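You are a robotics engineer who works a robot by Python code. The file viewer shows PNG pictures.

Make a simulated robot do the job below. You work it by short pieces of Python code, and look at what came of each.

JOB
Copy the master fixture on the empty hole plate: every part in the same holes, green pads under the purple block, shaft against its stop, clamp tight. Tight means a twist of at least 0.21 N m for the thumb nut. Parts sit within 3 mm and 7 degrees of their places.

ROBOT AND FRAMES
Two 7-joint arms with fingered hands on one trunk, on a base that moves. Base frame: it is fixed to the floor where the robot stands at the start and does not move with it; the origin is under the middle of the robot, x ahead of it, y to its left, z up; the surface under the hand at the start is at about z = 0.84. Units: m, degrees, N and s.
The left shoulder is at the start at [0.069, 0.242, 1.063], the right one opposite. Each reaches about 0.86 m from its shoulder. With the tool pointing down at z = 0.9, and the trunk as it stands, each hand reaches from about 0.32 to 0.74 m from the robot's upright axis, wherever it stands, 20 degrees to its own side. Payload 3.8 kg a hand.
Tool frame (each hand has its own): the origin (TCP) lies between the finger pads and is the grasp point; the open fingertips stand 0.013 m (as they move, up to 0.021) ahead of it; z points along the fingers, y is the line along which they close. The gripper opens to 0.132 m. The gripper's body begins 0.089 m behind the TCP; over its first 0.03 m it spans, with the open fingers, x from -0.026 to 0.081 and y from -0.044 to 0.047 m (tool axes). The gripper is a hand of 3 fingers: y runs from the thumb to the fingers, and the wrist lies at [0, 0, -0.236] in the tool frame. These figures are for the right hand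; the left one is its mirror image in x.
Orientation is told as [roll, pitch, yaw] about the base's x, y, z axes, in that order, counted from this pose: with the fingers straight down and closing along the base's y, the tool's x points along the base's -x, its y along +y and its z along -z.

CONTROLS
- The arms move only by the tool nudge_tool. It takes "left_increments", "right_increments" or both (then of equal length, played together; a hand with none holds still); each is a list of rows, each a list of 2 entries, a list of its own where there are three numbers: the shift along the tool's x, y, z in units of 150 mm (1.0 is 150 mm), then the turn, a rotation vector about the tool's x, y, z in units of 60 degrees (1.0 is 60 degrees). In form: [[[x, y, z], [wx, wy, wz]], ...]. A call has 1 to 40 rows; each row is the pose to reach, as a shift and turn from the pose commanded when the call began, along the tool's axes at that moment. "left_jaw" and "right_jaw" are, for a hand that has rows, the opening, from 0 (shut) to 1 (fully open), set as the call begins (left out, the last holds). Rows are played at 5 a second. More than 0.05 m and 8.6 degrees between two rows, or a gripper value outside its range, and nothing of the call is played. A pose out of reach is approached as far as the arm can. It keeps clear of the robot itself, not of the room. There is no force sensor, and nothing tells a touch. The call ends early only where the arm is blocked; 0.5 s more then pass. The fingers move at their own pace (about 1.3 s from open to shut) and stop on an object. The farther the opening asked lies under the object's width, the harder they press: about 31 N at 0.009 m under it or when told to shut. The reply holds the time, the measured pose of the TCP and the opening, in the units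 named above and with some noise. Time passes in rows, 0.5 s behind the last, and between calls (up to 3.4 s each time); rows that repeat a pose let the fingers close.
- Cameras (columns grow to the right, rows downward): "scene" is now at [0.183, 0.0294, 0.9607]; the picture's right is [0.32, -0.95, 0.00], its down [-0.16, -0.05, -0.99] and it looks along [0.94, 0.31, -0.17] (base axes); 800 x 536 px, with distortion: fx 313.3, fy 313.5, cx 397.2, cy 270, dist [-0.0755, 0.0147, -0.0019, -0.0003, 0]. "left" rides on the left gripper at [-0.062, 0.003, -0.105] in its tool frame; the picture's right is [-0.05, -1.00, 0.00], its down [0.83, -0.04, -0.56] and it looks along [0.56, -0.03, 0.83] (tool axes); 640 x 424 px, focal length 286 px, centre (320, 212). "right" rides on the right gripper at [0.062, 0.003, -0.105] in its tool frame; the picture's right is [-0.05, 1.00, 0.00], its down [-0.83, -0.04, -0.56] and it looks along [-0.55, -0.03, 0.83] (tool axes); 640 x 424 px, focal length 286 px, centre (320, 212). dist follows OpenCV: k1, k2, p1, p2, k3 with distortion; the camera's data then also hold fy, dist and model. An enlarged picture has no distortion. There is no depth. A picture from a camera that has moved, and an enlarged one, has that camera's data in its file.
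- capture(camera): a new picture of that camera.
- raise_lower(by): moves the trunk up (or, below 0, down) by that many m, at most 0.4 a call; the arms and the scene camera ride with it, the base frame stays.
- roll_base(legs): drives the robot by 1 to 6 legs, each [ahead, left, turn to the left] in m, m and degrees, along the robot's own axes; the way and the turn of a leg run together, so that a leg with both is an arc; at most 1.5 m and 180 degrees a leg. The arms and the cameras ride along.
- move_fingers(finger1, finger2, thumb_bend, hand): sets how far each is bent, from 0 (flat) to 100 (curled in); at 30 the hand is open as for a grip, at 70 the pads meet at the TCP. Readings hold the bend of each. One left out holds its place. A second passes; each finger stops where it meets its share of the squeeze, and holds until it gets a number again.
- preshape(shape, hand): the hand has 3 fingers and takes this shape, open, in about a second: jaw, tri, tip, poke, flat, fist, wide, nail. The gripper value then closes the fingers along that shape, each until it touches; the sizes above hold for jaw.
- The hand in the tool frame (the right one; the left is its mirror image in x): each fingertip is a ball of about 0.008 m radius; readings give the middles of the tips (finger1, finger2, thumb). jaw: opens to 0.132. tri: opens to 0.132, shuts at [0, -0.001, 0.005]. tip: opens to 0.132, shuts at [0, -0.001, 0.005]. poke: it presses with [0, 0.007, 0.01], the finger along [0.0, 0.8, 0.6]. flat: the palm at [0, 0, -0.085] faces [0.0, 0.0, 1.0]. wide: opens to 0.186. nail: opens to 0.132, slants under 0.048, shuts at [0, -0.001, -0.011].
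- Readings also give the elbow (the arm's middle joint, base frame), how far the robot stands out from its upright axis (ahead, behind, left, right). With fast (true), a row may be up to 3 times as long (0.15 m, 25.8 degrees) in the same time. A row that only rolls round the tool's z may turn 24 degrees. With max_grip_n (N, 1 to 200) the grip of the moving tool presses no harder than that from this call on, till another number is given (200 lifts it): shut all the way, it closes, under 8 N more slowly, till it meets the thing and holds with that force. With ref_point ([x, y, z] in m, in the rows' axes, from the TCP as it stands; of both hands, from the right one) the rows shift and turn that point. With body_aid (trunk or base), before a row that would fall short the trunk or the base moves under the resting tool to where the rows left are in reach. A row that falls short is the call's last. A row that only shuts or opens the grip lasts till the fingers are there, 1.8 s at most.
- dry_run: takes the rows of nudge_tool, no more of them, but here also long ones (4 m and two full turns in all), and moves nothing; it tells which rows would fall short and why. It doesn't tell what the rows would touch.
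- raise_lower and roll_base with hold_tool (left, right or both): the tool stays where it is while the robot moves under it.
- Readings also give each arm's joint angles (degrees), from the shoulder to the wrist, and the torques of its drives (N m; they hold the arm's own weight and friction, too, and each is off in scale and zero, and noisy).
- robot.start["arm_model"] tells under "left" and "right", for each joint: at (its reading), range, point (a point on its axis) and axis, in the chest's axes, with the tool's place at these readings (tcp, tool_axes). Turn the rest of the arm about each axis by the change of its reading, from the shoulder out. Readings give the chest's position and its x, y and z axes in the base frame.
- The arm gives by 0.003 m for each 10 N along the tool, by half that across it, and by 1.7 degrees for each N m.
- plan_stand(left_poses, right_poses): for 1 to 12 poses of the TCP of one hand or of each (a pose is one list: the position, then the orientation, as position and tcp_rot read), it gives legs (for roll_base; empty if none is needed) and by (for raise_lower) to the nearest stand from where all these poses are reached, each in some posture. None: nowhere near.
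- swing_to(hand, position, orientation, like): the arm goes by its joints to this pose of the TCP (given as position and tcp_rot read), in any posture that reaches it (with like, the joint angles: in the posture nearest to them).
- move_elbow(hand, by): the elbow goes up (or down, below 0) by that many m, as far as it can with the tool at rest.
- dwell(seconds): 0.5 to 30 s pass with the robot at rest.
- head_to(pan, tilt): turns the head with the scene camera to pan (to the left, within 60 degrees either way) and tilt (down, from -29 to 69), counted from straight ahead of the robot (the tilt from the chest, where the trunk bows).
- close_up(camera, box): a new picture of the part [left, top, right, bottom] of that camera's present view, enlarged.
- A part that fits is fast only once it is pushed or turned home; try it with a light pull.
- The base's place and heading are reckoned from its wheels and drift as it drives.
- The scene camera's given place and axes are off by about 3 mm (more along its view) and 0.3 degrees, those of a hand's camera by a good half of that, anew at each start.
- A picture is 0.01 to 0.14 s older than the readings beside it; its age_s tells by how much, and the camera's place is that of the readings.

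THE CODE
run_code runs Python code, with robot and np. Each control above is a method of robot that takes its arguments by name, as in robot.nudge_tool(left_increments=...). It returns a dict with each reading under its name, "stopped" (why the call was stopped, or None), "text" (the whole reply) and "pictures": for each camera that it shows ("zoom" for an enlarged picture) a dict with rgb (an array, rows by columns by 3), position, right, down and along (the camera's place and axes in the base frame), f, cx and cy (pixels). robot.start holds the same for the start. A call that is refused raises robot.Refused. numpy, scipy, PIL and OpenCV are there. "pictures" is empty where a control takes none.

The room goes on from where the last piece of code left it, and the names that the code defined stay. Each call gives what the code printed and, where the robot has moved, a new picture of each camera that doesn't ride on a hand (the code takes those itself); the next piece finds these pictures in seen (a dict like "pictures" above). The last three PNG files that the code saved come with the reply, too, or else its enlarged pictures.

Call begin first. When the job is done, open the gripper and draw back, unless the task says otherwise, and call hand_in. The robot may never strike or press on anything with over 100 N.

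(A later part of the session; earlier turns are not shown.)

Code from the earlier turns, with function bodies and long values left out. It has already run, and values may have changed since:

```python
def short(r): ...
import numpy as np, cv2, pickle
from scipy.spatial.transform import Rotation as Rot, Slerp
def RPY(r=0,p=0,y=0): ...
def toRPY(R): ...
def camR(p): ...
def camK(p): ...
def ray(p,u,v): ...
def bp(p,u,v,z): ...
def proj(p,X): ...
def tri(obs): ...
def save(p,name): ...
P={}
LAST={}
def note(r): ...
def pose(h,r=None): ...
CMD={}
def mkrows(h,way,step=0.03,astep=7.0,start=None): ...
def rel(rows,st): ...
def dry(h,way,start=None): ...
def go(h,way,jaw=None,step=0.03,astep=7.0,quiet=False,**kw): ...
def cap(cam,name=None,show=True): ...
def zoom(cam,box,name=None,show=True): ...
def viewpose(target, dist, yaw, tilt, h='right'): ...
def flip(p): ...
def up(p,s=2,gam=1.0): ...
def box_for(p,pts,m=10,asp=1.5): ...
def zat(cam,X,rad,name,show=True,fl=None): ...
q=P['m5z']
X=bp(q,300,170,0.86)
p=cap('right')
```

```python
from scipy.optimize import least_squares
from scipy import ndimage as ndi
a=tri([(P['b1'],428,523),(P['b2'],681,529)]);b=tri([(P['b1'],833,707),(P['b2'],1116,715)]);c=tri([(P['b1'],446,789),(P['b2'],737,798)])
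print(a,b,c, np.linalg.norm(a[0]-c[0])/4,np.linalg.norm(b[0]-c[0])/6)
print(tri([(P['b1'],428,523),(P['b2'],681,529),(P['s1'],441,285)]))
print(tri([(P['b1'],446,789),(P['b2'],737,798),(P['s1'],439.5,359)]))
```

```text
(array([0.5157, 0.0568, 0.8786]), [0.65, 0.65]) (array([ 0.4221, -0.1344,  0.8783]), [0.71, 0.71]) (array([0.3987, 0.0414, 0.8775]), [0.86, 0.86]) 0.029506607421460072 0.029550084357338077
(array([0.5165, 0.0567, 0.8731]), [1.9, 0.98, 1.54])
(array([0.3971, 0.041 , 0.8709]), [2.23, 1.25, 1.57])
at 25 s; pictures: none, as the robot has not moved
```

```python
lib4=r'''
from scipy.optimize import least_squares
from scipy import ndimage as ndi
def Rz(a): return Rot.from_euler('z',a,degrees=True).as_matrix()
PITCH=0.03
def hole(pl,i,j,z=0,pitch=None):
    # pl=(x,y,z,yaw): plate centre on its top face; i runs to the right (0..6), j away from the robot (0..4)
    s=pitch or PITCH
    return np.array(pl[:3])+Rz(pl[3])@np.array([(j-2)*s,-(i-3)*s,z])
def inplate(pl,X):
    d=Rz(pl[3]).T@(np.array(X)-pl[:3]); return np.array([3-d[1]/PITCH,2+d[0]/PITCH,d[2]])
def blob(p,X,rad=0.004,search=0.008,nrm=(0,0,1),dbg=False):
    # centre of a dark round hole near X, found in a rectified patch
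    n=61;half=search+rad;g=np.linspace(-half,half,n);gx,gy=np.meshgrid(g,g)
    pts=np.array(X)+np.c_[gx.ravel(),gy.ravel(),np.zeros(n*n)]
    if ((pts-p['position'])@np.array(p['along'])).min()<0.02: return None
    uv=proj(p,pts);H,W=p['rgb'].shape[:2]
    c=proj(p,X)[0]
    if c[0]<6 or c[1]<6 or c[0]>W-7 or c[1]>H-7: return None
    im=cv2.remap(p['rgb'].astype(np.float32),uv[:,0].reshape(n,n).astype(np.float32),uv[:,1].reshape(n,n).astype(np.float32),cv2.INTER_LINEAR,borderMode=cv2.BORDER_REPLICATE)
    gr=im.mean(2);bg=np.percentile(gr,65);lo=ndi.gaussian_filter(gr,2).min()
    if lo>0.62*bg: return None
    lab,k=ndi.label(gr<(bg+lo)/2+0.05*(bg-lo));px=(2*half/(n-1))**2;best=None
    for l in range(1,k+1):
        m=lab==l;a=m.sum()*px
        if not 0.55*np.pi*rad**2<a<1.6*np.pi*rad**2: continue
        if m[0].any() or m[-1].any() or m[:,0].any() or m[:,-1].any(): continue
        cx,cy=gx[m].mean(),gy[m].mean();ev=np.linalg.eigvalsh(np.cov(gx[m],gy[m]))
        if ev[1]/ev[0]>1.45: continue
        ring=ndi.binary_dilation(m,iterations=7)&~ndi.binary_dilation(m,iterations=4)
        if gr[ring].std()>0.13*bg: continue
        if best is None or cx*cx+cy*cy<best[0]: best=(cx*cx+cy*cy,cx,cy,np.sqrt(a/np.pi))
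    if best is None: return None
    Y=np.array(X)+[best[1],best[2],0]
    return proj(p,Y)[0],Y,best[3]
def plate_obs(p,pl,skip=(),search=0.008):
    out=[]
    for i in range(7):
        for j in range(5):
            if (i,j) in skip: continue
            b=blob(p,hole(pl,i,j),search=search)
            if b is not None: out.append((i,j,b[0][0],b[0][1],b[2]))
    return np.array(out)
def snap(h,name=None,wait=0.5):
    if wait: note(robot.dwell(seconds=wait))
    r=robot.capture(camera=h);p=r['pictures'][h];p['tool']=pose(h);p['hand']=h;p['q']=LAST[h+'_joint angles']
    if name:P[name]=p
    return p
'''
open('lib4.py','w').write(lib4); exec(lib4)
PL=np.array([0.460,-0.039,0.875,-7.5])
CAL=[]
for (tg,d,yaw,tilt) in [([0.46,-0.04],0.28,0,25),([0.46,-0.04],0.22,0,33.6),([0.46,-0.04],0.22,-45,33.6),([0.46,-0.04],0.22,-90,33.6),([0.46,-0.04],0.30,-90,25),([0.46,-0.04],0.22,45,33.6),([0.46,-0.04],0.22,90,33.6)]:
    w=viewpose(tg+[0.875],d,yaw,tilt); print(w[0]); r=dry('right',[w])
    if 'every row' not in r['text']: continue
    go('right',[w]); p=snap('right'); p['obs']=plate_obs(p,PL); CAL.append(p); print(len(p['obs']),p['q'])
save(up(flip(CAL[1]),1.5),'c.png')
```

```text
[ 0.3876 -0.0346  1.0157]
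every row is in reach
right fingertips at the last pose, as now bent (base frame): [[0.375, 0.04, 1.012], [0.398, 0.04, 1.008], [0.387, -0.109, 1.011]]
right at [ 0.3872 -0.0338  1.0146] [ 0.2  8.6 -0.2] err mm [-0.4  0.8 -1.1] [ 0.2 -0.  -0.2] open 0.132 t 26.3
8 [105.1, 43.2, -79.1, 100.2, 110.5, -87.4, -11.9]
[ 0.4005 -0.0364  0.9533]
every row is in reach
right fingertips at the last pose, as now bent (base frame): [[0.388, 0.039, 0.948], [0.412, 0.039, 0.948], [0.4, -0.11, 0.949]]
right at [ 0.3999 -0.0354  0.9528] [ 0.2 -0.1 -0.1] err mm [-0.6  1.  -0.5] [ 0.2 -0.1 -0.1] open 0.132 t 27.9
8 [101.9, 42.8, -84.6, 106.6, 96.6, -78.7, -6.0]
[0.4205 0.0046 0.9533]
every row is in reach
right fingertips at the last pose, as now bent (base frame): [[0.464, 0.066, 0.948], [0.481, 0.049, 0.948], [0.367, -0.047, 0.949]]
right at [0.4208 0.0055 0.9512] [ -0.3   0.1 -45.1] err mm [ 0.3  0.9 -2.1] [-0.1  0.3 -0.1] open 0.132 t 30.1
9 [103.9, 34.9, -85.7, 96.2, 98.6, -78.6, 36.2]
[0.4636 0.0195 0.9533]
every row is in reach
right fingertips at the last pose, as now bent (base frame): [[0.537, 0.032, 0.948], [0.537, 0.008, 0.948], [0.388, 0.02, 0.949]]
right at [0.4643 0.0207 0.9517] [ -0.4   0.  -90. ] err mm [ 0.7  1.2 -1.6] [0.  0.4 0. ] open 0.132 t 32.3
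10 [105.1, 30.1, -87.5, 83.0, 101.3, -78.5, 72.8]
[0.466  0.0408 1.0338]
every row is in reach
right fingertips at the last pose, as now bent (base frame): [[0.54, 0.054, 1.03], [0.54, 0.031, 1.026], [0.391, 0.042, 1.029]]
right at [0.4655 0.0397 1.0329] [  0.1   8.6 -89.9] err mm [-0.5 -1.1 -0.9] [ 0.  -0.1  0.1] open 0.132 t 33.9
9 [108.9, 34.3, -80.8, 83.8, 107.0, -78.9, 71.2]
[ 0.4154 -0.0795  0.9533]
every row is in reach
right fingertips at the last pose, as now bent (base frame): [[0.354, -0.035, 0.948], [0.371, -0.018, 0.948], [0.468, -0.132, 0.949]]
right at [ 0.4163 -0.08    0.954 ] [ 0.   0.1 45.1] err mm [ 0.9 -0.5  0.7] [-0.1  0.1  0.1] open 0.132 t 38.8
8 [96.1, 48.7, -79.2, 107.5, 94.4, -83.1, -56.3]
[ 0.4564 -0.0995  0.9533]
every row is in reach
right fingertips at the last pose, as now bent (base frame): [[0.382, -0.11, 0.948], [0.382, -0.086, 0.948], [0.531, -0.099, 0.949]]
right at [ 0.4558 -0.0991  0.9543] [ 0.2 -0.1 90.1] err mm [-0.6  0.4  1. ] [0.1 0.2 0.1] open 0.132 t 41.0
8 [94.3, 49.0, -78.1, 99.3, 94.1, -84.1, -110.2]
at 42 s; pictures: scene, c.png
```

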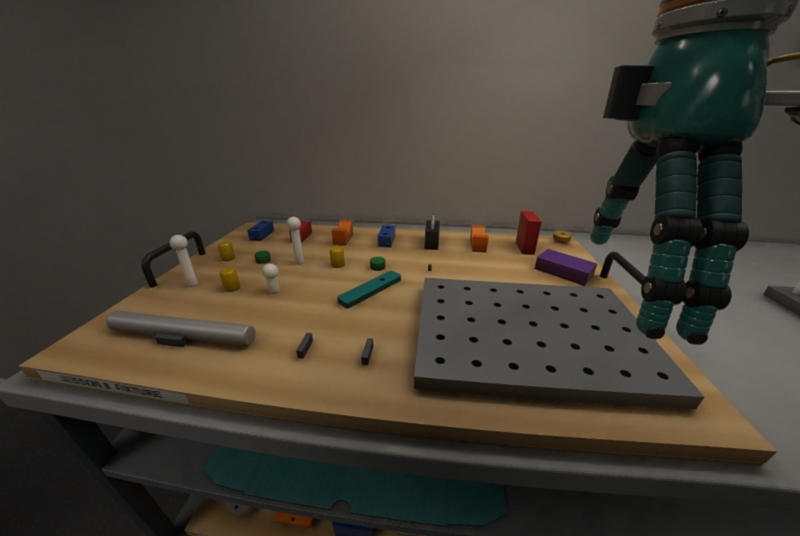

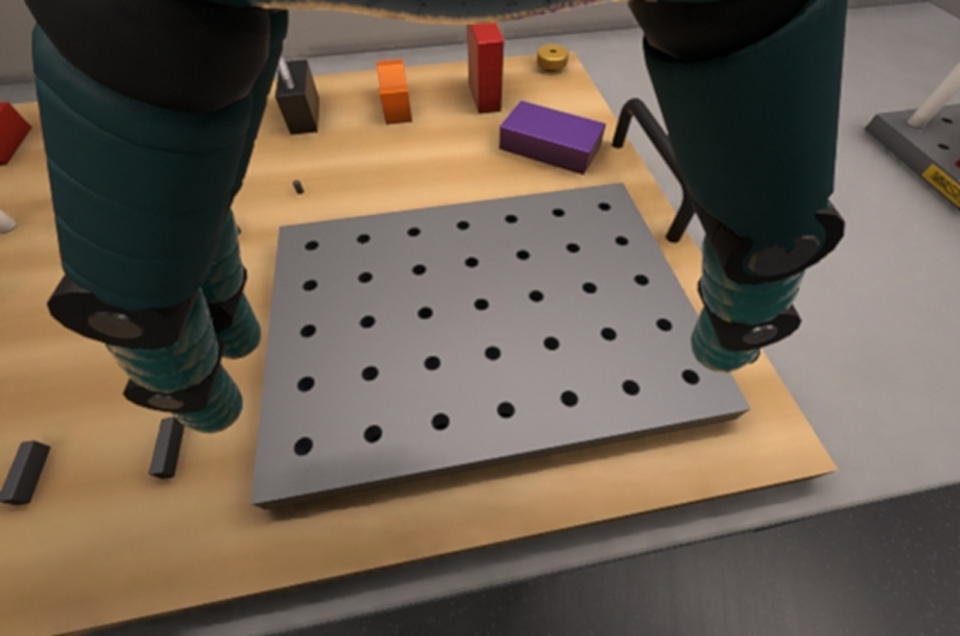

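```python
PL=np.array([0.468,-0.039,0.874,7.5])
for p in CAL:
    p['obs']=plate_obs(p,PL); o=p['obs']; 
    Xp=np.array([[(j-2)*.03,-(i-3)*.03,0] for i,j in o[:,:2]])
    ok,rv,tv=cv2.solvePnP(Xp,o[:,2:4].copy(),camK(p),None,flags=cv2.SOLVEPNP_IPPE); rv,tv=cv2.solvePnPRefineLM(Xp,o[:,2:4].copy(),camK(p),None,rv,tv)
    res=cv2.projectPoints(Xp,rv,tv,camK(p),None)[0][:,0]-o[:,2:4]
    Rc=camR(p); Rp=Rc.T@cv2.Rodrigues(rv)[0]; tp=p['position']+Rc.T@tv[:,0]
    t,R=p['tool']
    print(len(o),'rms',res.std().round(2),'r',o[:,4].mean().round(5),tp,Rot.from_matrix(Rp).as_euler('xyz',degrees=True).round(2),'cam in tool',R.T@(p['position']-t))
```

```text
35 rms 0.03 r 0.00366 [ 0.4704 -0.0401  0.8718] [-0.06  0.04  7.59] cam in tool [ 0.0604  0.0026 -0.1049]
35 rms 0.04 r 0.0038 [ 0.4712 -0.0397  0.8737] [-0.04  0.03  7.51] cam in tool [ 0.0603  0.0041 -0.1064]
35 rms 0.04 r 0.00378 [ 0.4717 -0.0392  0.8726] [ 0.1  -0.02  7.58] cam in tool [ 0.0619  0.0037 -0.1065]
35 rms 0.06 r 0.0038 [ 0.4743 -0.0409  0.8728] [-0.  -0.   7.5] cam in tool [ 0.0614  0.0037 -0.1064]
35 rms 0.04 r 0.00368 [ 0.4713 -0.0403  0.8719] [-0.02  0.08  7.54] cam in tool [ 0.0622  0.0025 -0.1035]
34 rms 0.04 r 0.00381 [ 0.4701 -0.0396  0.8733] [ 0.03 -0.04  7.58] cam in tool [ 0.0605  0.0048 -0.106 ]
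35 rms 0.04 r 0.00385 [ 0.4689 -0.0407  0.8729] [-0.    0.07  7.55] cam in tool [ 0.0599  0.0026 -0.1048]
at 42 s; pictures: none, as the robot has not moved
```

```python
def pnp(p,pl=None,skip=()):
    o=plate_obs(p,PL if pl is None else pl,skip); 
    if len(o)<5: return None
    Xp=np.array([[(j-2)*.03,-(i-3)*.03,0] for i,j in o[:,:2]])
    Rc=camR(p);pl=PL if pl is None else pl
    rv=cv2.Rodrigues(Rc@Rz(pl[3]))[0];tv=(Rc@(pl[:3]-p['position'])).reshape(3,1)
    rv,tv=cv2.solvePnPRefineLM(Xp,o[:,2:4].copy(),camK(p),None,rv,tv)
    res=cv2.projectPoints(Xp,rv,tv,camK(p),None)[0][:,0]-o[:,2:4]
    M=cv2.Rodrigues(rv)[0]
    return M,tv[:,0],len(o),res.std()
for k in range(6):
    r=note(robot.dwell(seconds=0.5)); r2=robot.capture(camera='right'); p=r2['pictures']['right']
    M,tv,n,rms=pnp(p)
    print(r['right_position'],r['right_tcp_rot'],p['position'],p['along'],'pnp cam',-M.T@tv*1000,r['right_joint angles'],r['chest position'], r['robot x, y, heading'])
print(r2.keys())
print(CMD['right'][0])
```

```text
[0.4556, -0.0989, 0.9541] [0.1, -0.1, 90.0] [ 0.4532 -0.159   1.0588] [ 0.0249  0.556  -0.8308] pnp cam [ -31.296  -115.2609  185.8563] [94.3, 49.0, -78.1, 99.3, 94.1, -84.1, -110.2] [-0.0119, -0.0003, 1.1781] [0.0036, 0.0042, 0.1]
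[0.4556, -0.0989, 0.9541] [0.1, -0.1, 90.0] [ 0.4532 -0.159   1.0588] [ 0.0249  0.556  -0.8308] pnp cam [ -31.292  -115.2777  185.868 ] [94.3, 49.0, -78.1, 99.3, 94.1, -84.1, -110.2] [-0.0119, -0.0003, 1.1781] [0.0036, 0.0042, 0.1]
[0.4556, -0.0989, 0.9541] [0.1, -0.1, 90.0] [ 0.4532 -0.159   1.0588] [ 0.025   0.556  -0.8308] pnp cam [ -31.2994 -115.3083  185.8621] [94.3, 49.0, -78.1, 99.3, 94.1, -84.1, -110.2] [-0.0119, -0.0003, 1.1781] [0.0036, 0.0042, 0.1]
[0.4556, -0.099, 0.9542] [0.1, -0.1, 90.0] [ 0.4532 -0.159   1.0588] [ 0.025   0.556  -0.8308] pnp cam [ -31.2898 -115.3104  185.8646] [94.3, 49.0, -78.1, 99.3, 94.1, -84.1, -110.2] [-0.0119, -0.0003, 1.1781] [0.0036, 0.0042, 0.1]
[0.4556, -0.099, 0.9541] [0.1, -0.1, 90.0] [ 0.4532 -0.159   1.0588] [ 0.025   0.556  -0.8308] pnp cam [ -31.2893 -115.3159  185.8572] [94.3, 49.0, -78.1, 99.3, 94.1, -84.1, -110.2] [-0.0119, -0.0003, 1.1781] [0.0036, 0.0042, 0.1]
[0.4556, -0.0989, 0.9541] [0.1, -0.1, 90.0] [ 0.4532 -0.159   1.0588] [ 0.025   0.556  -0.8308] pnp cam [ -31.2791 -115.3166  185.8565] [94.3, 49.0, -78.1, 99.3, 94.1, -84.1, -110.2] [-0.0119, -0.0003, 1.1781] [0.0036, 0.0042, 0.1]
dict_keys(['stopped', 'text', 'taken', 'pictures'])
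[ 0.4564 -0.0995  0.9533]
at 45 s; pictures: scene
```

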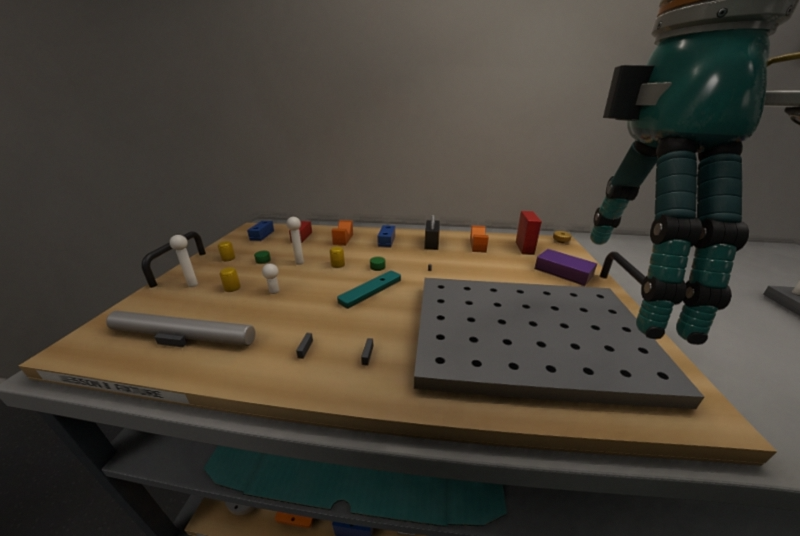

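```python
cm=[viewpose(tg+[0.875],d,yaw,tilt) for (tg,d,yaw,tilt) in [([0.46,-0.04],0.28,0,25),([0.46,-0.04],0.22,0,33.6),([0.46,-0.04],0.22,-45,33.6),([0.46,-0.04],0.22,-90,33.6),([0.46,-0.04],0.30,-90,25),([0.46,-0.04],0.22,45,33.6),([0.46,-0.04],0.22,90,33.6)]]
for p,c in zip(CAL,cm):
    p['cmd']=c; p['pnp']=pnp(p)
def fit(CAL,src,scale=True):
    def f(x):
        out=[]
        for p in CAL:
            M,tv=p['pnp'][:2]; s=1+(x[12] if scale else 0)
            Rp=Rot.from_rotvec(x[3:6]).as_matrix(); c=x[:3]+Rp@(-M.T@tv)*s; Rc=Rp@M.T
            if src=='cam': t,R=np.array(p['position']),camR(p).T
            else: t,R=p[src]
            out+=list((t+R@x[6:9]-c)*1000)+list(Rot.from_matrix(R@Rot.from_rotvec(x[9:12]).as_matrix()@Rc.T).as_rotvec()*200)
        return np.array(out+[x[12]*1e-3])
    p=CAL[0]; x0=np.r_[PL[:3],0,0,0.13,np.zeros(7)]
    if src!='cam': x0[6:9]=[0.062,0.003,-0.105]; x0[9:12]=Rot.from_matrix(p['tool'][1].T@camR(p).T).as_rotvec()
    s=least_squares(f,x0); print(src,s.x,'\n',s.fun[:-1].reshape(-1,6).round(2)); return s.x
for src in ('cam','tool','cmd'): fit(CAL,src,False)
```

```text
cam [ 0.4711 -0.0409  0.8762 -0.0005  0.0001  0.1441 -0.0031  0.002  -0.0029 -0.0002  0.0063 -0.0106  0.    ] 
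 [[-0.   -0.69 -0.91  0.14  0.08  0.13]
 [ 0.13 -0.14  0.98 -0.19  0.03 -0.12]
 [-0.56  0.24  0.05  0.33  0.05  0.09]
 [ 1.72  0.06  0.17  0.05  0.12 -0.19]
 [-1.01  0.17 -0.88 -0.04  0.04 -0.05]
 [ 0.08  0.07  0.41  0.15 -0.25  0.12]
 [-0.35  0.3   0.18  0.1   0.09 -0.  ]]
tool [ 0.4714 -0.0419  0.8753 -0.0004 -0.0013  0.1357  0.0608  0.0008 -0.108  -0.4545 -0.4759  1.5663  0.    ] 
 [[-0.37  0.61 -0.15  0.5   0.03  0.52]
 [-0.33 -0.31  0.19  0.36  0.08  0.22]
 [-0.29 -0.15 -0.92  0.21 -0.27 -0.43]
 [ 0.93  0.39 -0.83 -0.06  0.52 -0.02]
 [-0.43 -0.41  0.85 -0.    0.27  0.08]
 [ 1.2  -0.53  0.   -0.42  0.02 -0.47]
 [-0.72  0.4   0.85  0.33 -0.03  0.07]]
cmd [ 0.4713 -0.0418  0.8781  0.0009 -0.0028  0.1537  0.0612 -0.001  -0.1102 -0.4572 -0.4695  1.5495  0.    ] 
 [[-0.01  0.6   0.36  0.17 -0.18  0.17]
 [ 0.59 -0.11  0.23 -0.51  0.56  0.17]
 [-0.34 -0.09  0.45  0.17 -0.41 -0.49]
 [-1.06  0.08 -0.23 -0.47 -0.35 -0.07]
 [ 1.03 -0.1   0.9  -0.08  0.27 -0.32]
 [-0.01 -0.5  -1.4  -0.02 -0.23  0.53]
 [-0.2   0.13 -0.3  -0.49 -0.    0.02]]
at 45 s; pictures: none, as the robot has not moved
```

```python
lib5=r'''
def G(i,j,z=0): return np.array([(j-2)*.03,-(i-3)*.03,z])   # plate frame: x away from the robot, y to the left
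def ij(X): return np.array([3-X[1]/.03,2+X[0]/.03,X[2]*1000])
def inframe(p,pl):
    q=dict(p);R=Rz(pl[3]);M=camR(p)@R
    q['position']=R.T@(np.array(p['position'])-pl[:3]);q['right'],q['down'],q['along']=M;return q
def setpose(p,M,tv):
    q=dict(p);q['position']=-M.T@tv;q['right'],q['down'],q['along']=M;return q
def reg(p,pl=None,skip=(),search=0.008,prior=True,verbose=True):
    # picture with the camera's place given in the plate frame, from the holes
    q=inframe(p,pl) if pl is not None else dict(p); q0=q
    for it in range(2):
        o=plate_obs(q,np.zeros(4),skip,search if it==0 else 0.004)
        if len(o)<3:
            print('reg: only',len(o),'holes'); q=dict(q0); q['n']=0; return q
        Xp=np.array([G(i,j) for i,j in o[:,:2]]);M0=camR(q0);c0=np.array(q0['position'])
        def mk(x): 
            M=M0@Rot.from_rotvec(x[3:]).as_matrix();return setpose(q0,M,-M@(c0+x[:3]))
        sc=(np.linalg.norm(c0-Xp.mean(0))/p['f'])/1e-4  # residual in 0.1 mm
        def f(x): return np.r_[(proj(mk(x),Xp)-o[:,2:4]).ravel()*sc,x[:3]/0.006,x[3:]/0.012]
        s=least_squares(f,np.zeros(6),loss='soft_l1',f_scale=1.0,x_scale=0.001);q=mk(s.x)
    res=np.linalg.norm(s.fun[:-6].reshape(-1,2),axis=1)*0.1
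    q['n']=len(o);q['obs']=o;q['res']=res
    if verbose: print('reg n',len(o),'res mm med %.2f max %.2f'%(np.median(res),res.max()),'shift',np.round(s.x[:3]*1000,1),np.round(np.degrees(s.x[3:]),2))
    return q
def draw(q,pts=(),lines=(),s=2,name=None,gam=1.0,col=(0,255,0)):
    u=up(q,s,gam);im=u['rgb'].copy()
    for X in pts:
        a=proj(u,X)[0];cv2.drawMarker(im,(int(round(a[0])),int(round(a[1]))),col,cv2.MARKER_CROSS,9,1)
    for L in lines:
        a=proj(u,np.array(L));cv2.polylines(im,[np.round(a*16).astype(np.int32)],False,col,1,cv2.LINE_AA,4)
    if name: save(im,name+'.png')
    return im
def boxl(c,size,yaw=0,R=None):
    # c: middle of the bottom face
    R=Rz(yaw) if R is None else R;a,b,h=size[0]/2,size[1]/2,size[2];c=np.array(c)
    v=lambda x,y,z:c+R@np.array([x,y,z]);cs=[(a,b),(a,-b),(-a,-b),(-a,b),(a,b)]
    return [[v(x,y,0) for x,y in cs],[v(x,y,h) for x,y in cs]]+[[v(x,y,0),v(x,y,h)] for x,y in cs[:4]]
def circ(c,r,R=np.eye(3)):
    t=np.linspace(0,2*np.pi,49);return np.array(c)+np.c_[r*np.cos(t),r*np.sin(t),0*t]@R.T
'''
open('lib5.py','w').write(lib5); exec(lib5)
a=tri([(P['m2z'],80,84),(P['m3z'],39,119),(P['m1z'],425,44)]); b=tri([(P['m2z'],361,27),(P['m3z'],364,65),(P['m1z'],428,300)]); print(a,b)
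d=a[0]-b[0]; yaw=np.degrees(np.arctan2(d[1],d[0]))+90; print(yaw,np.linalg.norm(d))
ML=np.r_[b[0]-Rz(yaw)@G(1,0),yaw]; print(ML)
M={}
for k in ['m1z','m2z','m3z','m4z','m5z','z0']:
    M[k]=reg(P[k],ML); print(k,[(int(i),int(j)) for i,j in M[k].get('obs',np.zeros((0,2)))[:,:2]])
draw(M['m2z'],[G(i,j) for i in range(7) for j in range(5)],name='d1')
draw(M['m1z'],[G(i,j) for i in range(7) for j in range(5)],name='d2');
```

```text
(array([ 0.4667, -0.4275,  0.8557]), [0.95, 0.85, 1.49]) (array([ 0.6145, -0.4072,  0.8571]), [0.7, 0.76, 1.43])
-82.19532202988947 0.1492265214115899
[  0.5632  -0.4748   0.8571 -82.1953]
reg n 10 res mm med 0.09 max 0.44 shift [1.  0.7 1.9] [-0.07 -0.05 -0.26]
m1z [(0, 1), (0, 2), (1, 0), (1, 2), (2, 3), (4, 2), (5, 0), (5, 2), (5, 3), (6, 0)]
reg n 10 res mm med 0.05 max 0.14 shift [-0.9 -1.3  3.7] [-0.08  0.01 -0.32]
m2z [(0, 1), (0, 2), (0, 3), (0, 4), (1, 0), (1, 2), (2, 3), (5, 0), (5, 2), (6, 0)]
reg n 7 res mm med 0.04 max 0.07 shift [-2.7 -1.2  2.4] [-0.07  0.05 -0.31]
m3z [(0, 3), (0, 4), (1, 0), (2, 4), (3, 4), (5, 0), (6, 0)]
reg n 8 res mm med 0.04 max 0.17 shift [ 1.5 -1.2  2.4] [-0.17 -0.1  -0.31]
m4z [(0, 1), (0, 2), (0, 3), (1, 0), (2, 3), (3, 3), (4, 2), (5, 3)]
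reg: only 2 holes
m5z []
reg: only 2 holes
z0 []
at 45 s; pictures: d1.png, d2.png
```

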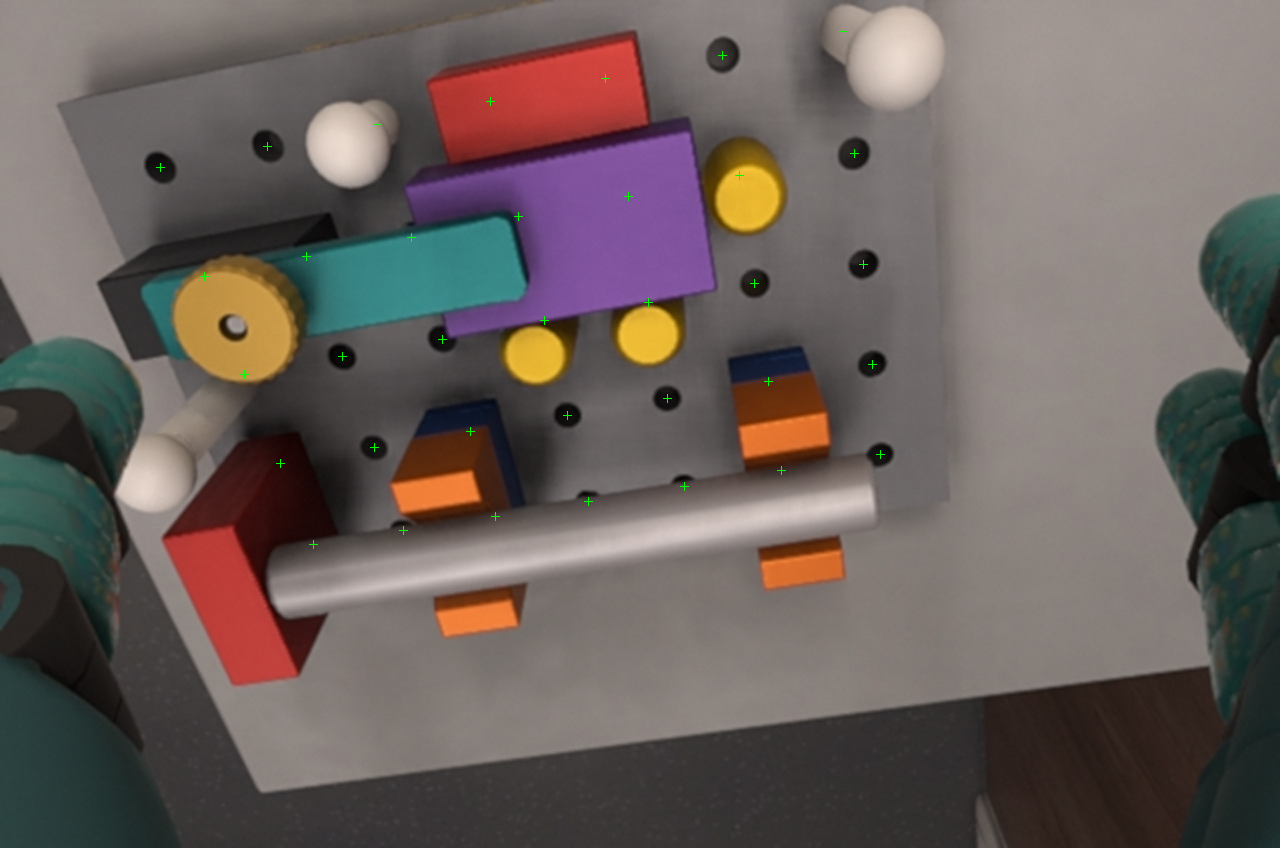

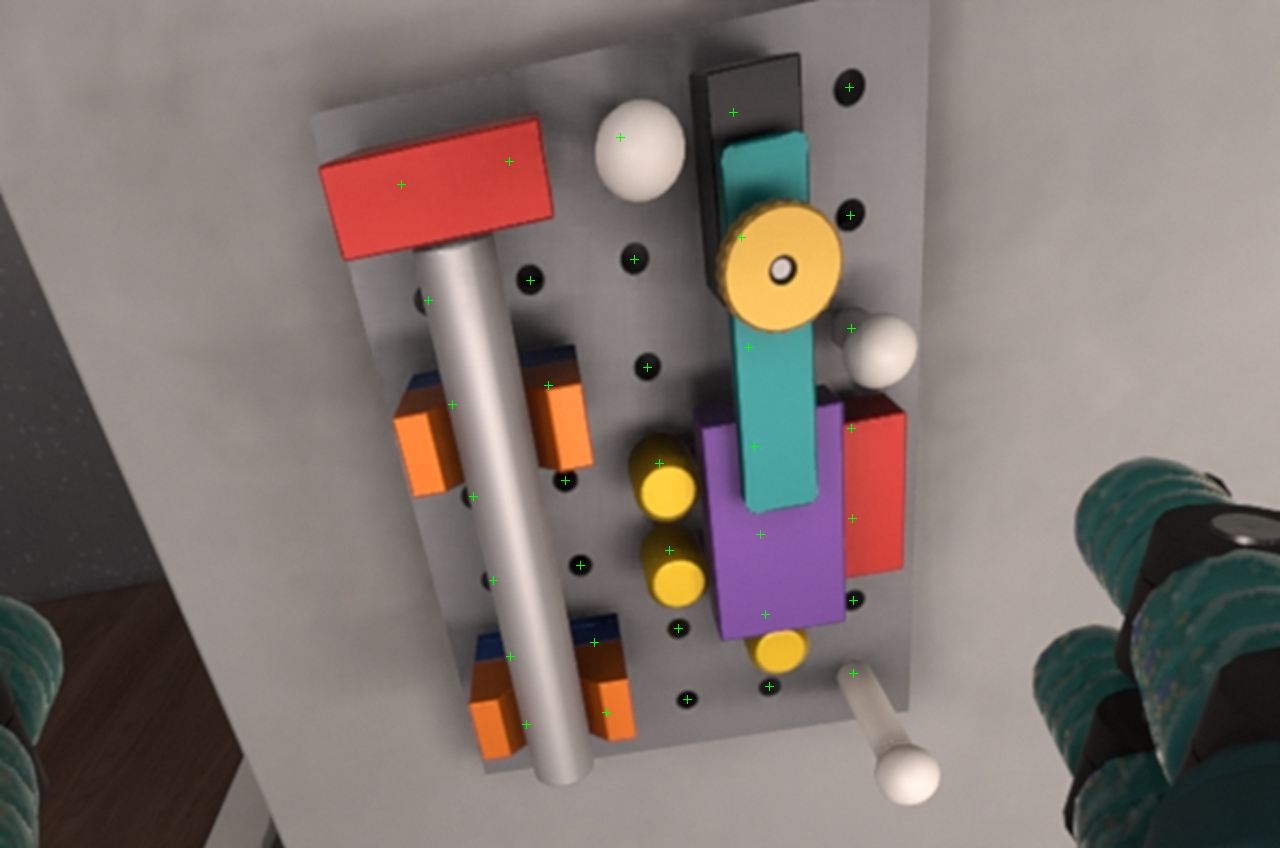

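```python
U={k:up(M[k],2) for k in M}
def T(name,*a):
    X,e=tri([(U[k],u,v) for k,u,v in a]); print(name,'ij,zmm',ij(X).round(3),'mm',(X*1000).round(1),e); return X
T('purA',('m2z',406,185),('m1z',842,403));T('purB',('m2z',692,133),('m1z',845,621));T('purC',('m2z',715,290),('m1z',722,640));T('purD',('m2z',445,338),('m1z',702,428))
T('y1',('m2z',749,198),('m1z',778,649));T('y2',('m2z',648,333),('m1z',678,580));T('y3',('m2z',535,354),('m1z',668,491))
T('nut',('m2z',233,326),('m1z',782,269));T('stud',('m2z',236,324),('m1z',781,269))
T('ball s',('m2z',349,144),('m1z',880,350));T('ball t0',('m2z',895,58),('m1z',908,775));T('ball t6',('m2z',155,472),('m1z',640,150))
T('rt1',('m2z',165,539),('m1z',538,119));T('rt2',('m2z',233,525),('m1z',553,216));T('rt3',('m2z',298,675),('m1z',344,260));T('rt4',('m2z',232,684),('m1z',319,168))
T('rs1',('m2z',428,81),('m1z',906,411));T('rs2',('m2z',637,38),('m1z',903,568))
T('blk',('m2z',99,283),('m1z',800,55));T('blk',('m2z',131,359),('m1z',706,76))
T('st1',('m2z',511,217),('m1z',817,500));T('st2',('m2z',529,298),('m1z',744,514));T('st3',('m2z',141,289),('m1z',808,133))
T('or',('m2z',391,486),('m1z',579,362));T('or',('m2z',475,474),('m1z',593,464));T('or',('m2z',444,636),('m1z',394,417));T('or',('m2z',519,625),('m1z',415,497))
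T('or',('m2z',739,431),('m1z',624,674));T('or',('m2z',826,416),('m1z',635,737));T('or',('m2z',765,589),('m1z',470,703));T('or',('m2z',844,577),('m1z',484,759))
save(up(M['m4z'],2),'d1.png');save(up(M['m3z'],2),'d2.png')
```

```text
purA ij,zmm [ 3.622  0.359 31.274] mm [-49.2 -18.7  31.3] [0.07, 0.07]
purB ij,zmm [ 1.362  0.371 32.395] mm [-48.9  49.1  32.4] [0.28, 0.28]
purC ij,zmm [ 1.373  1.635 32.165] mm [-11.   48.8  32.2] [0.04, 0.04]
purD ij,zmm [ 3.652  1.634 32.908] mm [-11.  -19.6  32.9] [0.22, 0.22]
y1 ij,zmm [ 0.985  1.014 23.803] mm [-29.6  60.4  23.8] [0.07, 0.07]
y2 ij,zmm [ 2.003  2.001 23.755] mm [ 0.  29.9 23.8] [0.2, 0.2]
y3 ij,zmm [ 3.001  1.999 25.096] mm [-0.  -0.  25.1] [0.12, 0.12]
nut ij,zmm [ 5.005  0.998 54.627] mm [-30.1 -60.2  54.6] [0.05, 0.05]
stud ij,zmm [ 4.998  0.998 53.375] mm [-30.1 -59.9  53.4] [0.02, 0.02]
ball s ij,zmm [ 3.998 -0.008 27.998] mm [-60.3 -29.9  28. ] [0.12, 0.12]
ball t0 ij,zmm [-0.001 -0.012 60.933] mm [-60.4  90.   60.9] [0.04, 0.04]
ball t6 ij,zmm [ 6.005  1.999 59.63 ] mm [ -0.  -90.1  59.6] [0.18, 0.18]
rt1 ij,zmm [ 6.31   2.691 54.346] mm [ 20.7 -99.3  54.3] [0.56, 0.56]
rt2 ij,zmm [ 5.685  2.682 53.955] mm [ 20.5 -80.6  54. ] [0.11, 0.11]
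rt3 ij,zmm [ 5.687  4.314 54.517] mm [ 69.4 -80.6  54.5] [0.04, 0.04]
rt4 ij,zmm [ 6.319  4.308 54.711] mm [ 69.2 -99.6  54.7] [0.22, 0.22]
rs1 ij,zmm [ 3.317 -0.323 20.92 ] mm [-69.7  -9.5  20.9] [0.24, 0.24]
rs2 ij,zmm [ 1.66  -0.328 20.95 ] mm [-69.8  40.2  20.9] [0.32, 0.32]
blk ij,zmm [ 6.335  0.652 32.02 ] mm [ -40.5 -100.1   32. ] [0.23, 0.23]
blk ij,zmm [ 6.346  1.347 31.964] mm [ -19.6 -100.4   32. ] [0.45, 0.45]
st1 ij,zmm [ 2.834  0.68  39.278] mm [-39.6   5.   39.3] [0.53, 0.53]
st2 ij,zmm [ 2.838  1.348 39.63 ] mm [-19.6   4.9  39.6] [0.05, 0.05]
st3 ij,zmm [ 5.835  0.685 41.574] mm [-39.4 -85.   41.6] [0.4, 0.4]
or ij,zmm [ 4.456  2.712 41.462] mm [ 21.4 -43.7  41.5] [2.09, 2.09]
or ij,zmm [ 3.632  2.692 45.949] mm [ 20.8 -19.   45.9] [0.68, 0.68]
or ij,zmm [ 4.366  4.323 45.556] mm [ 69.7 -41.   45.6] [0.35, 0.35]
or ij,zmm [ 3.639  4.318 46.039] mm [ 69.5 -19.2  46. ] [0.16, 0.16]
or ij,zmm [ 1.376  2.717 44.348] mm [21.5 48.7 44.3] [0.78, 0.78]
or ij,zmm [ 0.646  2.691 46.597] mm [20.7 70.6 46.6] [0.13, 0.13]
or ij,zmm [ 1.36   4.327 45.593] mm [69.8 49.2 45.6] [0.32, 0.32]
or ij,zmm [ 0.643  4.329 45.749] mm [69.9 70.7 45.7] [0.04, 0.04]
at 45 s; pictures: d1.png, d2.png
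```

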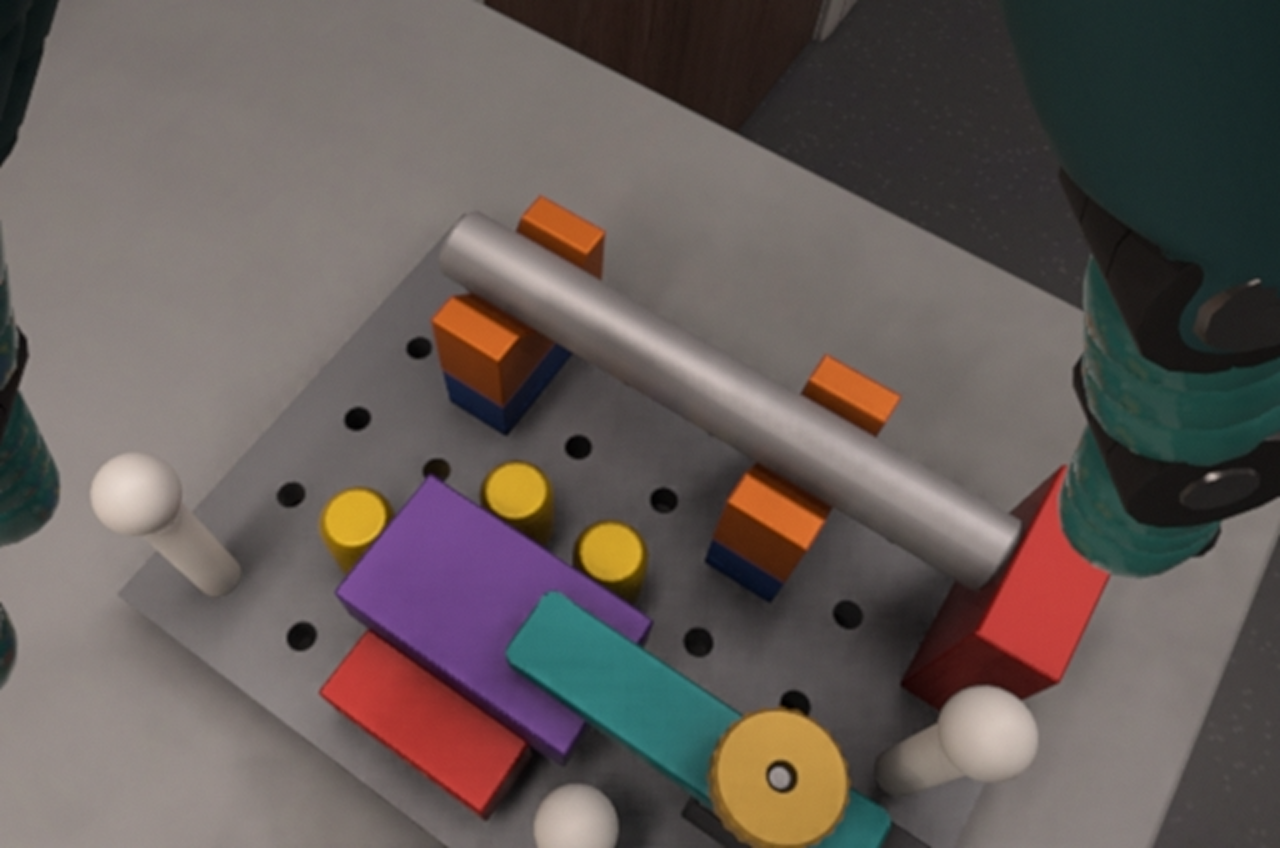

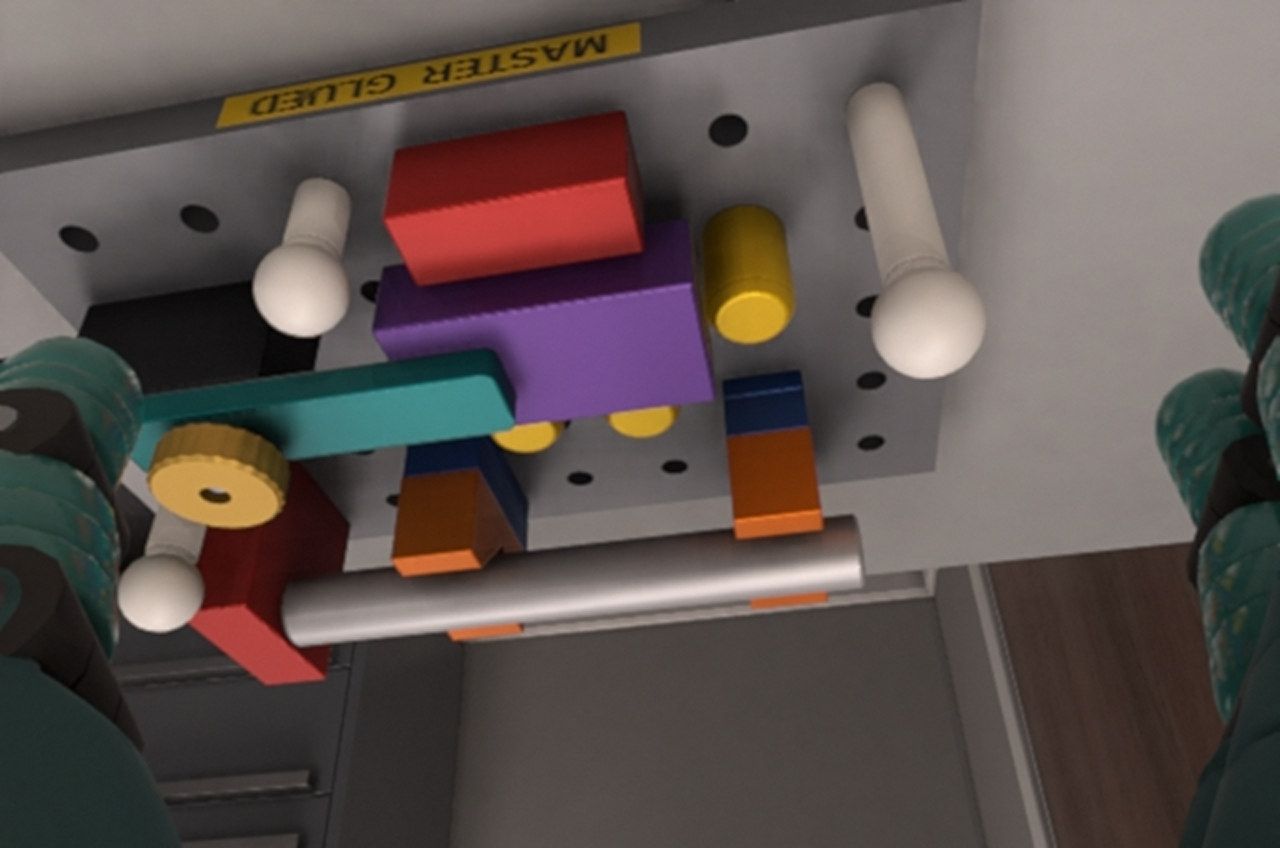

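```python
go('right',[([0.45,0.0,0.99],RPY(0,0,45)),([0.45,0.02,0.98],RPY(0,0,7.5))])
note(robot.head_to(pan=5,tilt=15))
ims=[]
def hold(h,n=2,jaw=None,**kw):
    p,R=CMD.get(h) or pose(h); return go(h,[(p,R)]*n,jaw=jaw,quiet=True,**kw)
for sh in ['jaw','tri','tip','nail']:
    note(robot.preshape(shape=sh,hand='right'))
    r=hold('right',8,jaw=0.02/0.132); print(sh,r['right_opening'],r['right_bend'],r['right_fingertips'])
    q=zat('scene',[0.45,0.02,1.02],0.07,'h_'+sh,show=False); q2=flip(cap('right'))
    ims.append(np.hstack([cv2.resize(q['rgb'],(640,424)),q2['rgb']]))
save(np.vstack(ims[:2]),'d1.png');save(np.vstack(ims[2:]),'d2.png')
```

```text
right at [0.4476 0.0209 0.9794] [-0.1 -0.1  7.7] err mm [-2.4  0.9 -0.6] [-0.1 -0.1  0.2] open 0.132 t 47.6
jaw 0.0195 [64.0, 64.0, 64.0] [[0.0119, 0.017, 0.0051], [-0.0118, 0.017, 0.0053], [-0.0001, -0.0187, 0.0041]]
tri 0.0205 [64.0, 64.0, 64.0] [[0.0126, 0.0175, 0.0046], [-0.011, 0.0174, 0.0047], [-0.0003, -0.0195, 0.0037]]
tip 0.0199 [64.0, 64.0, 64.0] [[0.0114, 0.0186, 0.0049], [-0.0122, 0.0157, 0.0047], [0.0002, -0.0187, 0.0038]]
nail 0.0196 [70.0, 70.0, 53.0] [[0.0114, 0.0182, -0.0117], [-0.0119, 0.0182, -0.0109], [0.0005, -0.0196, -0.0121]]
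at 68 s; pictures: scene, d1.png, d2.png
```

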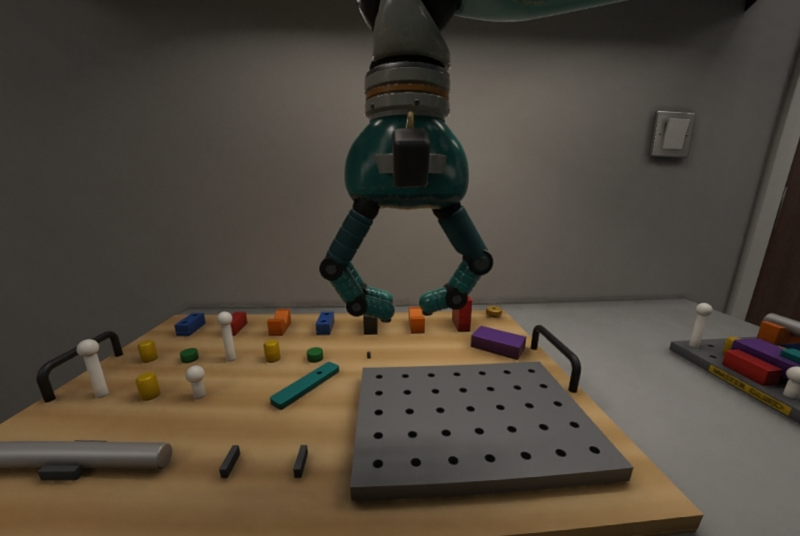

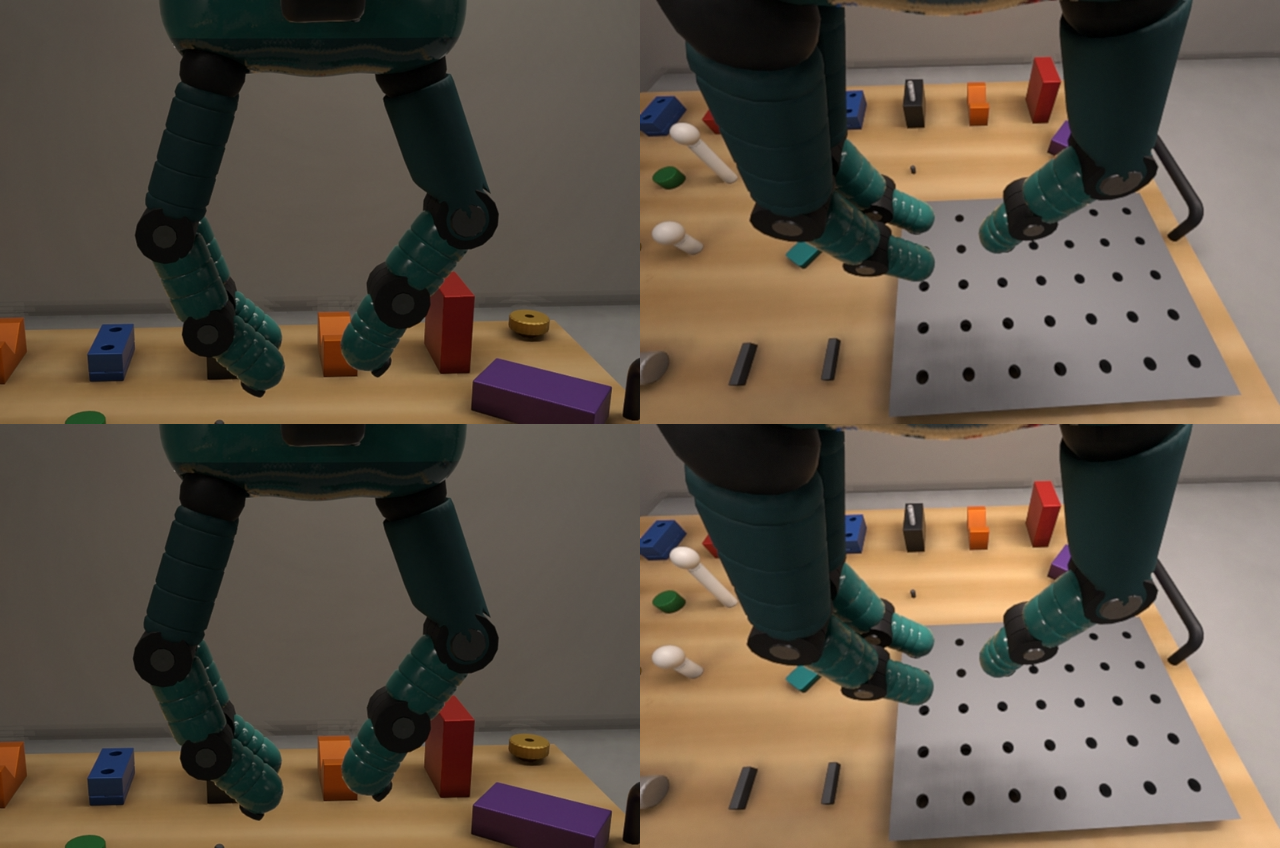

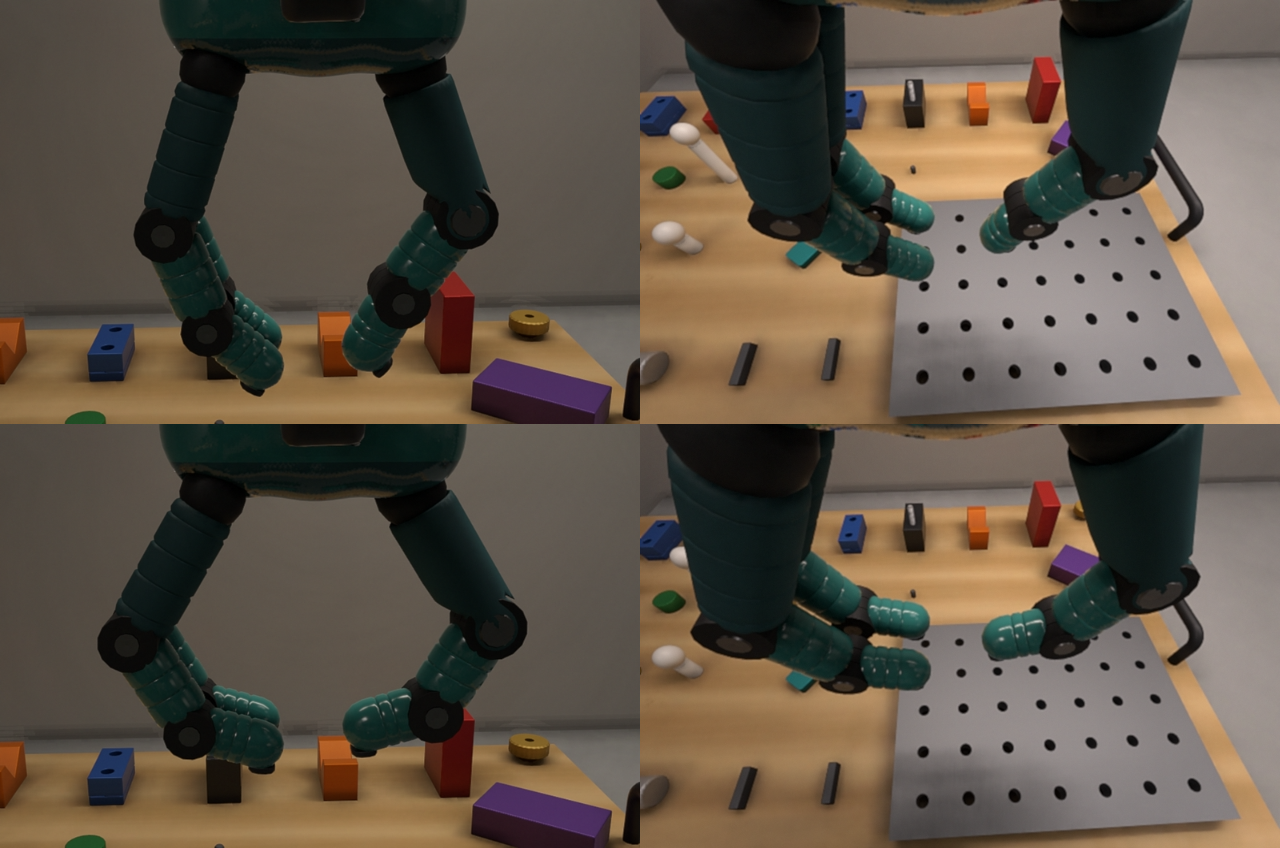

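```python
note(robot.preshape(shape='jaw',hand='right'))
PL=np.array([0.471,-0.040,0.873,7.55])
B={}
for k in ['b1','b2','s1']: B[k]=reg(P[k],PL)
def like(p,q):
    r=dict(p)
    for k in ('position','right','down','along'): r[k]=q[k]
    return r
for k in ['s1a','s1b','s1c']: B[k]=like(P[k],B['s1'])
def TB(name,*a):
    X,e=tri([(B[k],u,v) for k,u,v in a]); print(name,(X*1000).round(1),e); return X
TB('green1',('b2',499,435),('s1b',256,288))
TB('yel1',('b2',382,443),('s1b',75,238))
TB('yel2',('b2',126,650),('s1a',297,319))
TB('yel3',('b2',27,502),('s1a',284,209))
TB('ball s',('b2',252,625),('s1a',475,321))
TB('blue hole a',('b2',475,263),('s1b',302,145));TB('blue hole b',('b2',479,304),('s1b',290,172))
TB('blue2 hole b',('b2',74,364),('s1a',415,148))
TB('blue base',('b2',504,332),('s1b',315,231))
TB('strap hole',('b2',536,514),('s1b',277,373))
TB('stud',('b2',603,250),('s1b',500,93))
TB('nut',('b1',727,160),('s1c',377,210))
TB('pur1',('b1',680,274),('s1c',298,287));TB('pur2',('b1',783,321),('s1c',560,361));TB('pur3',('b1',756,370),('s1c',516,409));TB('pur4',('b1',650,324),('s1c',241,327))
TB('red1',('b1',609,143),('s1c',160,97));TB('red2',('b1',641,140),('s1c',221,99));TB('red3',('b1',657,208),('s1c',266,148));TB('red4',('b1',622,212),('s1c',196,147))
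TB('peg',('b2',629,414),('s1b',486,308));
```

```text
reg n 35 res mm med 0.04 max 0.11 shift [ 2.8 -1.2 -0.6] [ 0.09 -0.08 -0.06]
reg n 33 res mm med 0.04 max 0.16 shift [ 1.9 -0.4 -0.1] [-0.15 -0.16 -0.  ]
reg n 35 res mm med 0.05 max 0.16 shift [ 8.2  1.2 -3.2] [-0.08  0.19  0.11]
green1 [129.3 177.2  -4.7] [0.19, 0.19]
yel1 [130.1 235.1   9. ] [0.25, 0.25]
yel2 [ 49.4 351.    9.2] [0.65, 0.65]
yel3 [129.8 409.1   8.6] [0.62, 0.62]
ball s [ 49.7 293.7  12. ] [0.71, 0.71]
blue hole a [240.3 179.7   2.8] [0.39, 0.39]
blue hole b [210.4 179.5   3.2] [0.42, 0.42]
blue2 hole b [210.1 404.7   3.2] [0.59, 0.59]
blue base [200.5 169.3 -15.4] [0.69, 0.69]
strap hole [ 82.8 162.7  -8.5] [0.24, 0.24]
stud [210.4 104.5  36. ] [0.08, 0.08]
nut [ 261.9 -115.1   -1.5] [0.36, 0.36]
pur1 [180.2 -65.9   3.5] [0.28, 0.28]
pur2 [ 139.5 -119.     3.2] [0.44, 0.44]
pur3 [112.5 -97.    1.9] [1.03, 1.03]
pur4 [150.8 -42.5   3.1] [0.16, 0.16]
red1 [249.7 -36.2  37.8] [0.04, 0.04]
red2 [248.4 -54.5  38.2] [0.01, 0.01]
red3 [201.1 -55.   38. ] [0.33, 0.33]
red4 [202.3 -35.9  37.1] [0.32, 0.32]
peg [130.2 104.5  -7.7] [0.09, 0.09]
at 69 s; pictures: scene
```

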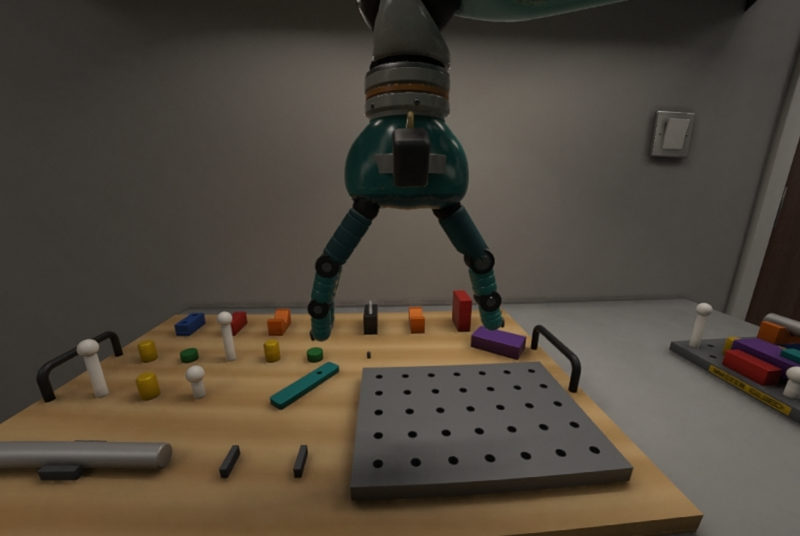

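```python
def W(x,y,z): return PL[:3]+Rz(PL[3])@np.array([x,y,z])/1000
def ps(x,y,z,yaw=0,pitch=0): return list(map(float,W(x,y,z)))+[0,pitch,PL[3]+yaw]
tests={'nut':('right',[ps(262,-115,0)]),'tallred':('right',[ps(225,-45,30),ps(225,-45,100)]),'orange':('right',[ps(225,30,5),ps(225,30,80)]),'black':('right',[ps(225,105,10),ps(225,105,80)]),
'Lblack':('left',[ps(225,105,10),ps(225,105,80)]),'Lblue':('left',[ps(225,180,5),ps(225,405,5),ps(225,405,80)]),'Lplate':('left',[ps(45,-90,50),ps(-60,-30,30,90),ps(-30,-75,30,90),ps(-30,0,10,-90)])}
for k,(h,l) in tests.items():
    r=robot.plan_stand(**{h+'_poses':l}); print(k,r['text'])
```

```text
nut legs: [[0.0, 0.0, 60.0]]
by: -0.1
tallred legs: [[0.0, 0.0, 60.0]]
by: 0.0
orange legs: [[0.0, 0.0, 60.0]]
by: 0.0
black legs: [[0.0, 0.0, 60.0]]
by: 0.0
Lblack legs: [[0.0, 0.0, -60.0]]
by: 0.0
Lblue legs: [[0.0, 0.075, 0.0], [0.0, 0.0, -30.0]]
by: -0.1
Lplate legs: [[0.0, -0.075, 0.0], [0.0, 0.0, -15.0]]
by: -0.1
at 69 s; pictures: scene
```

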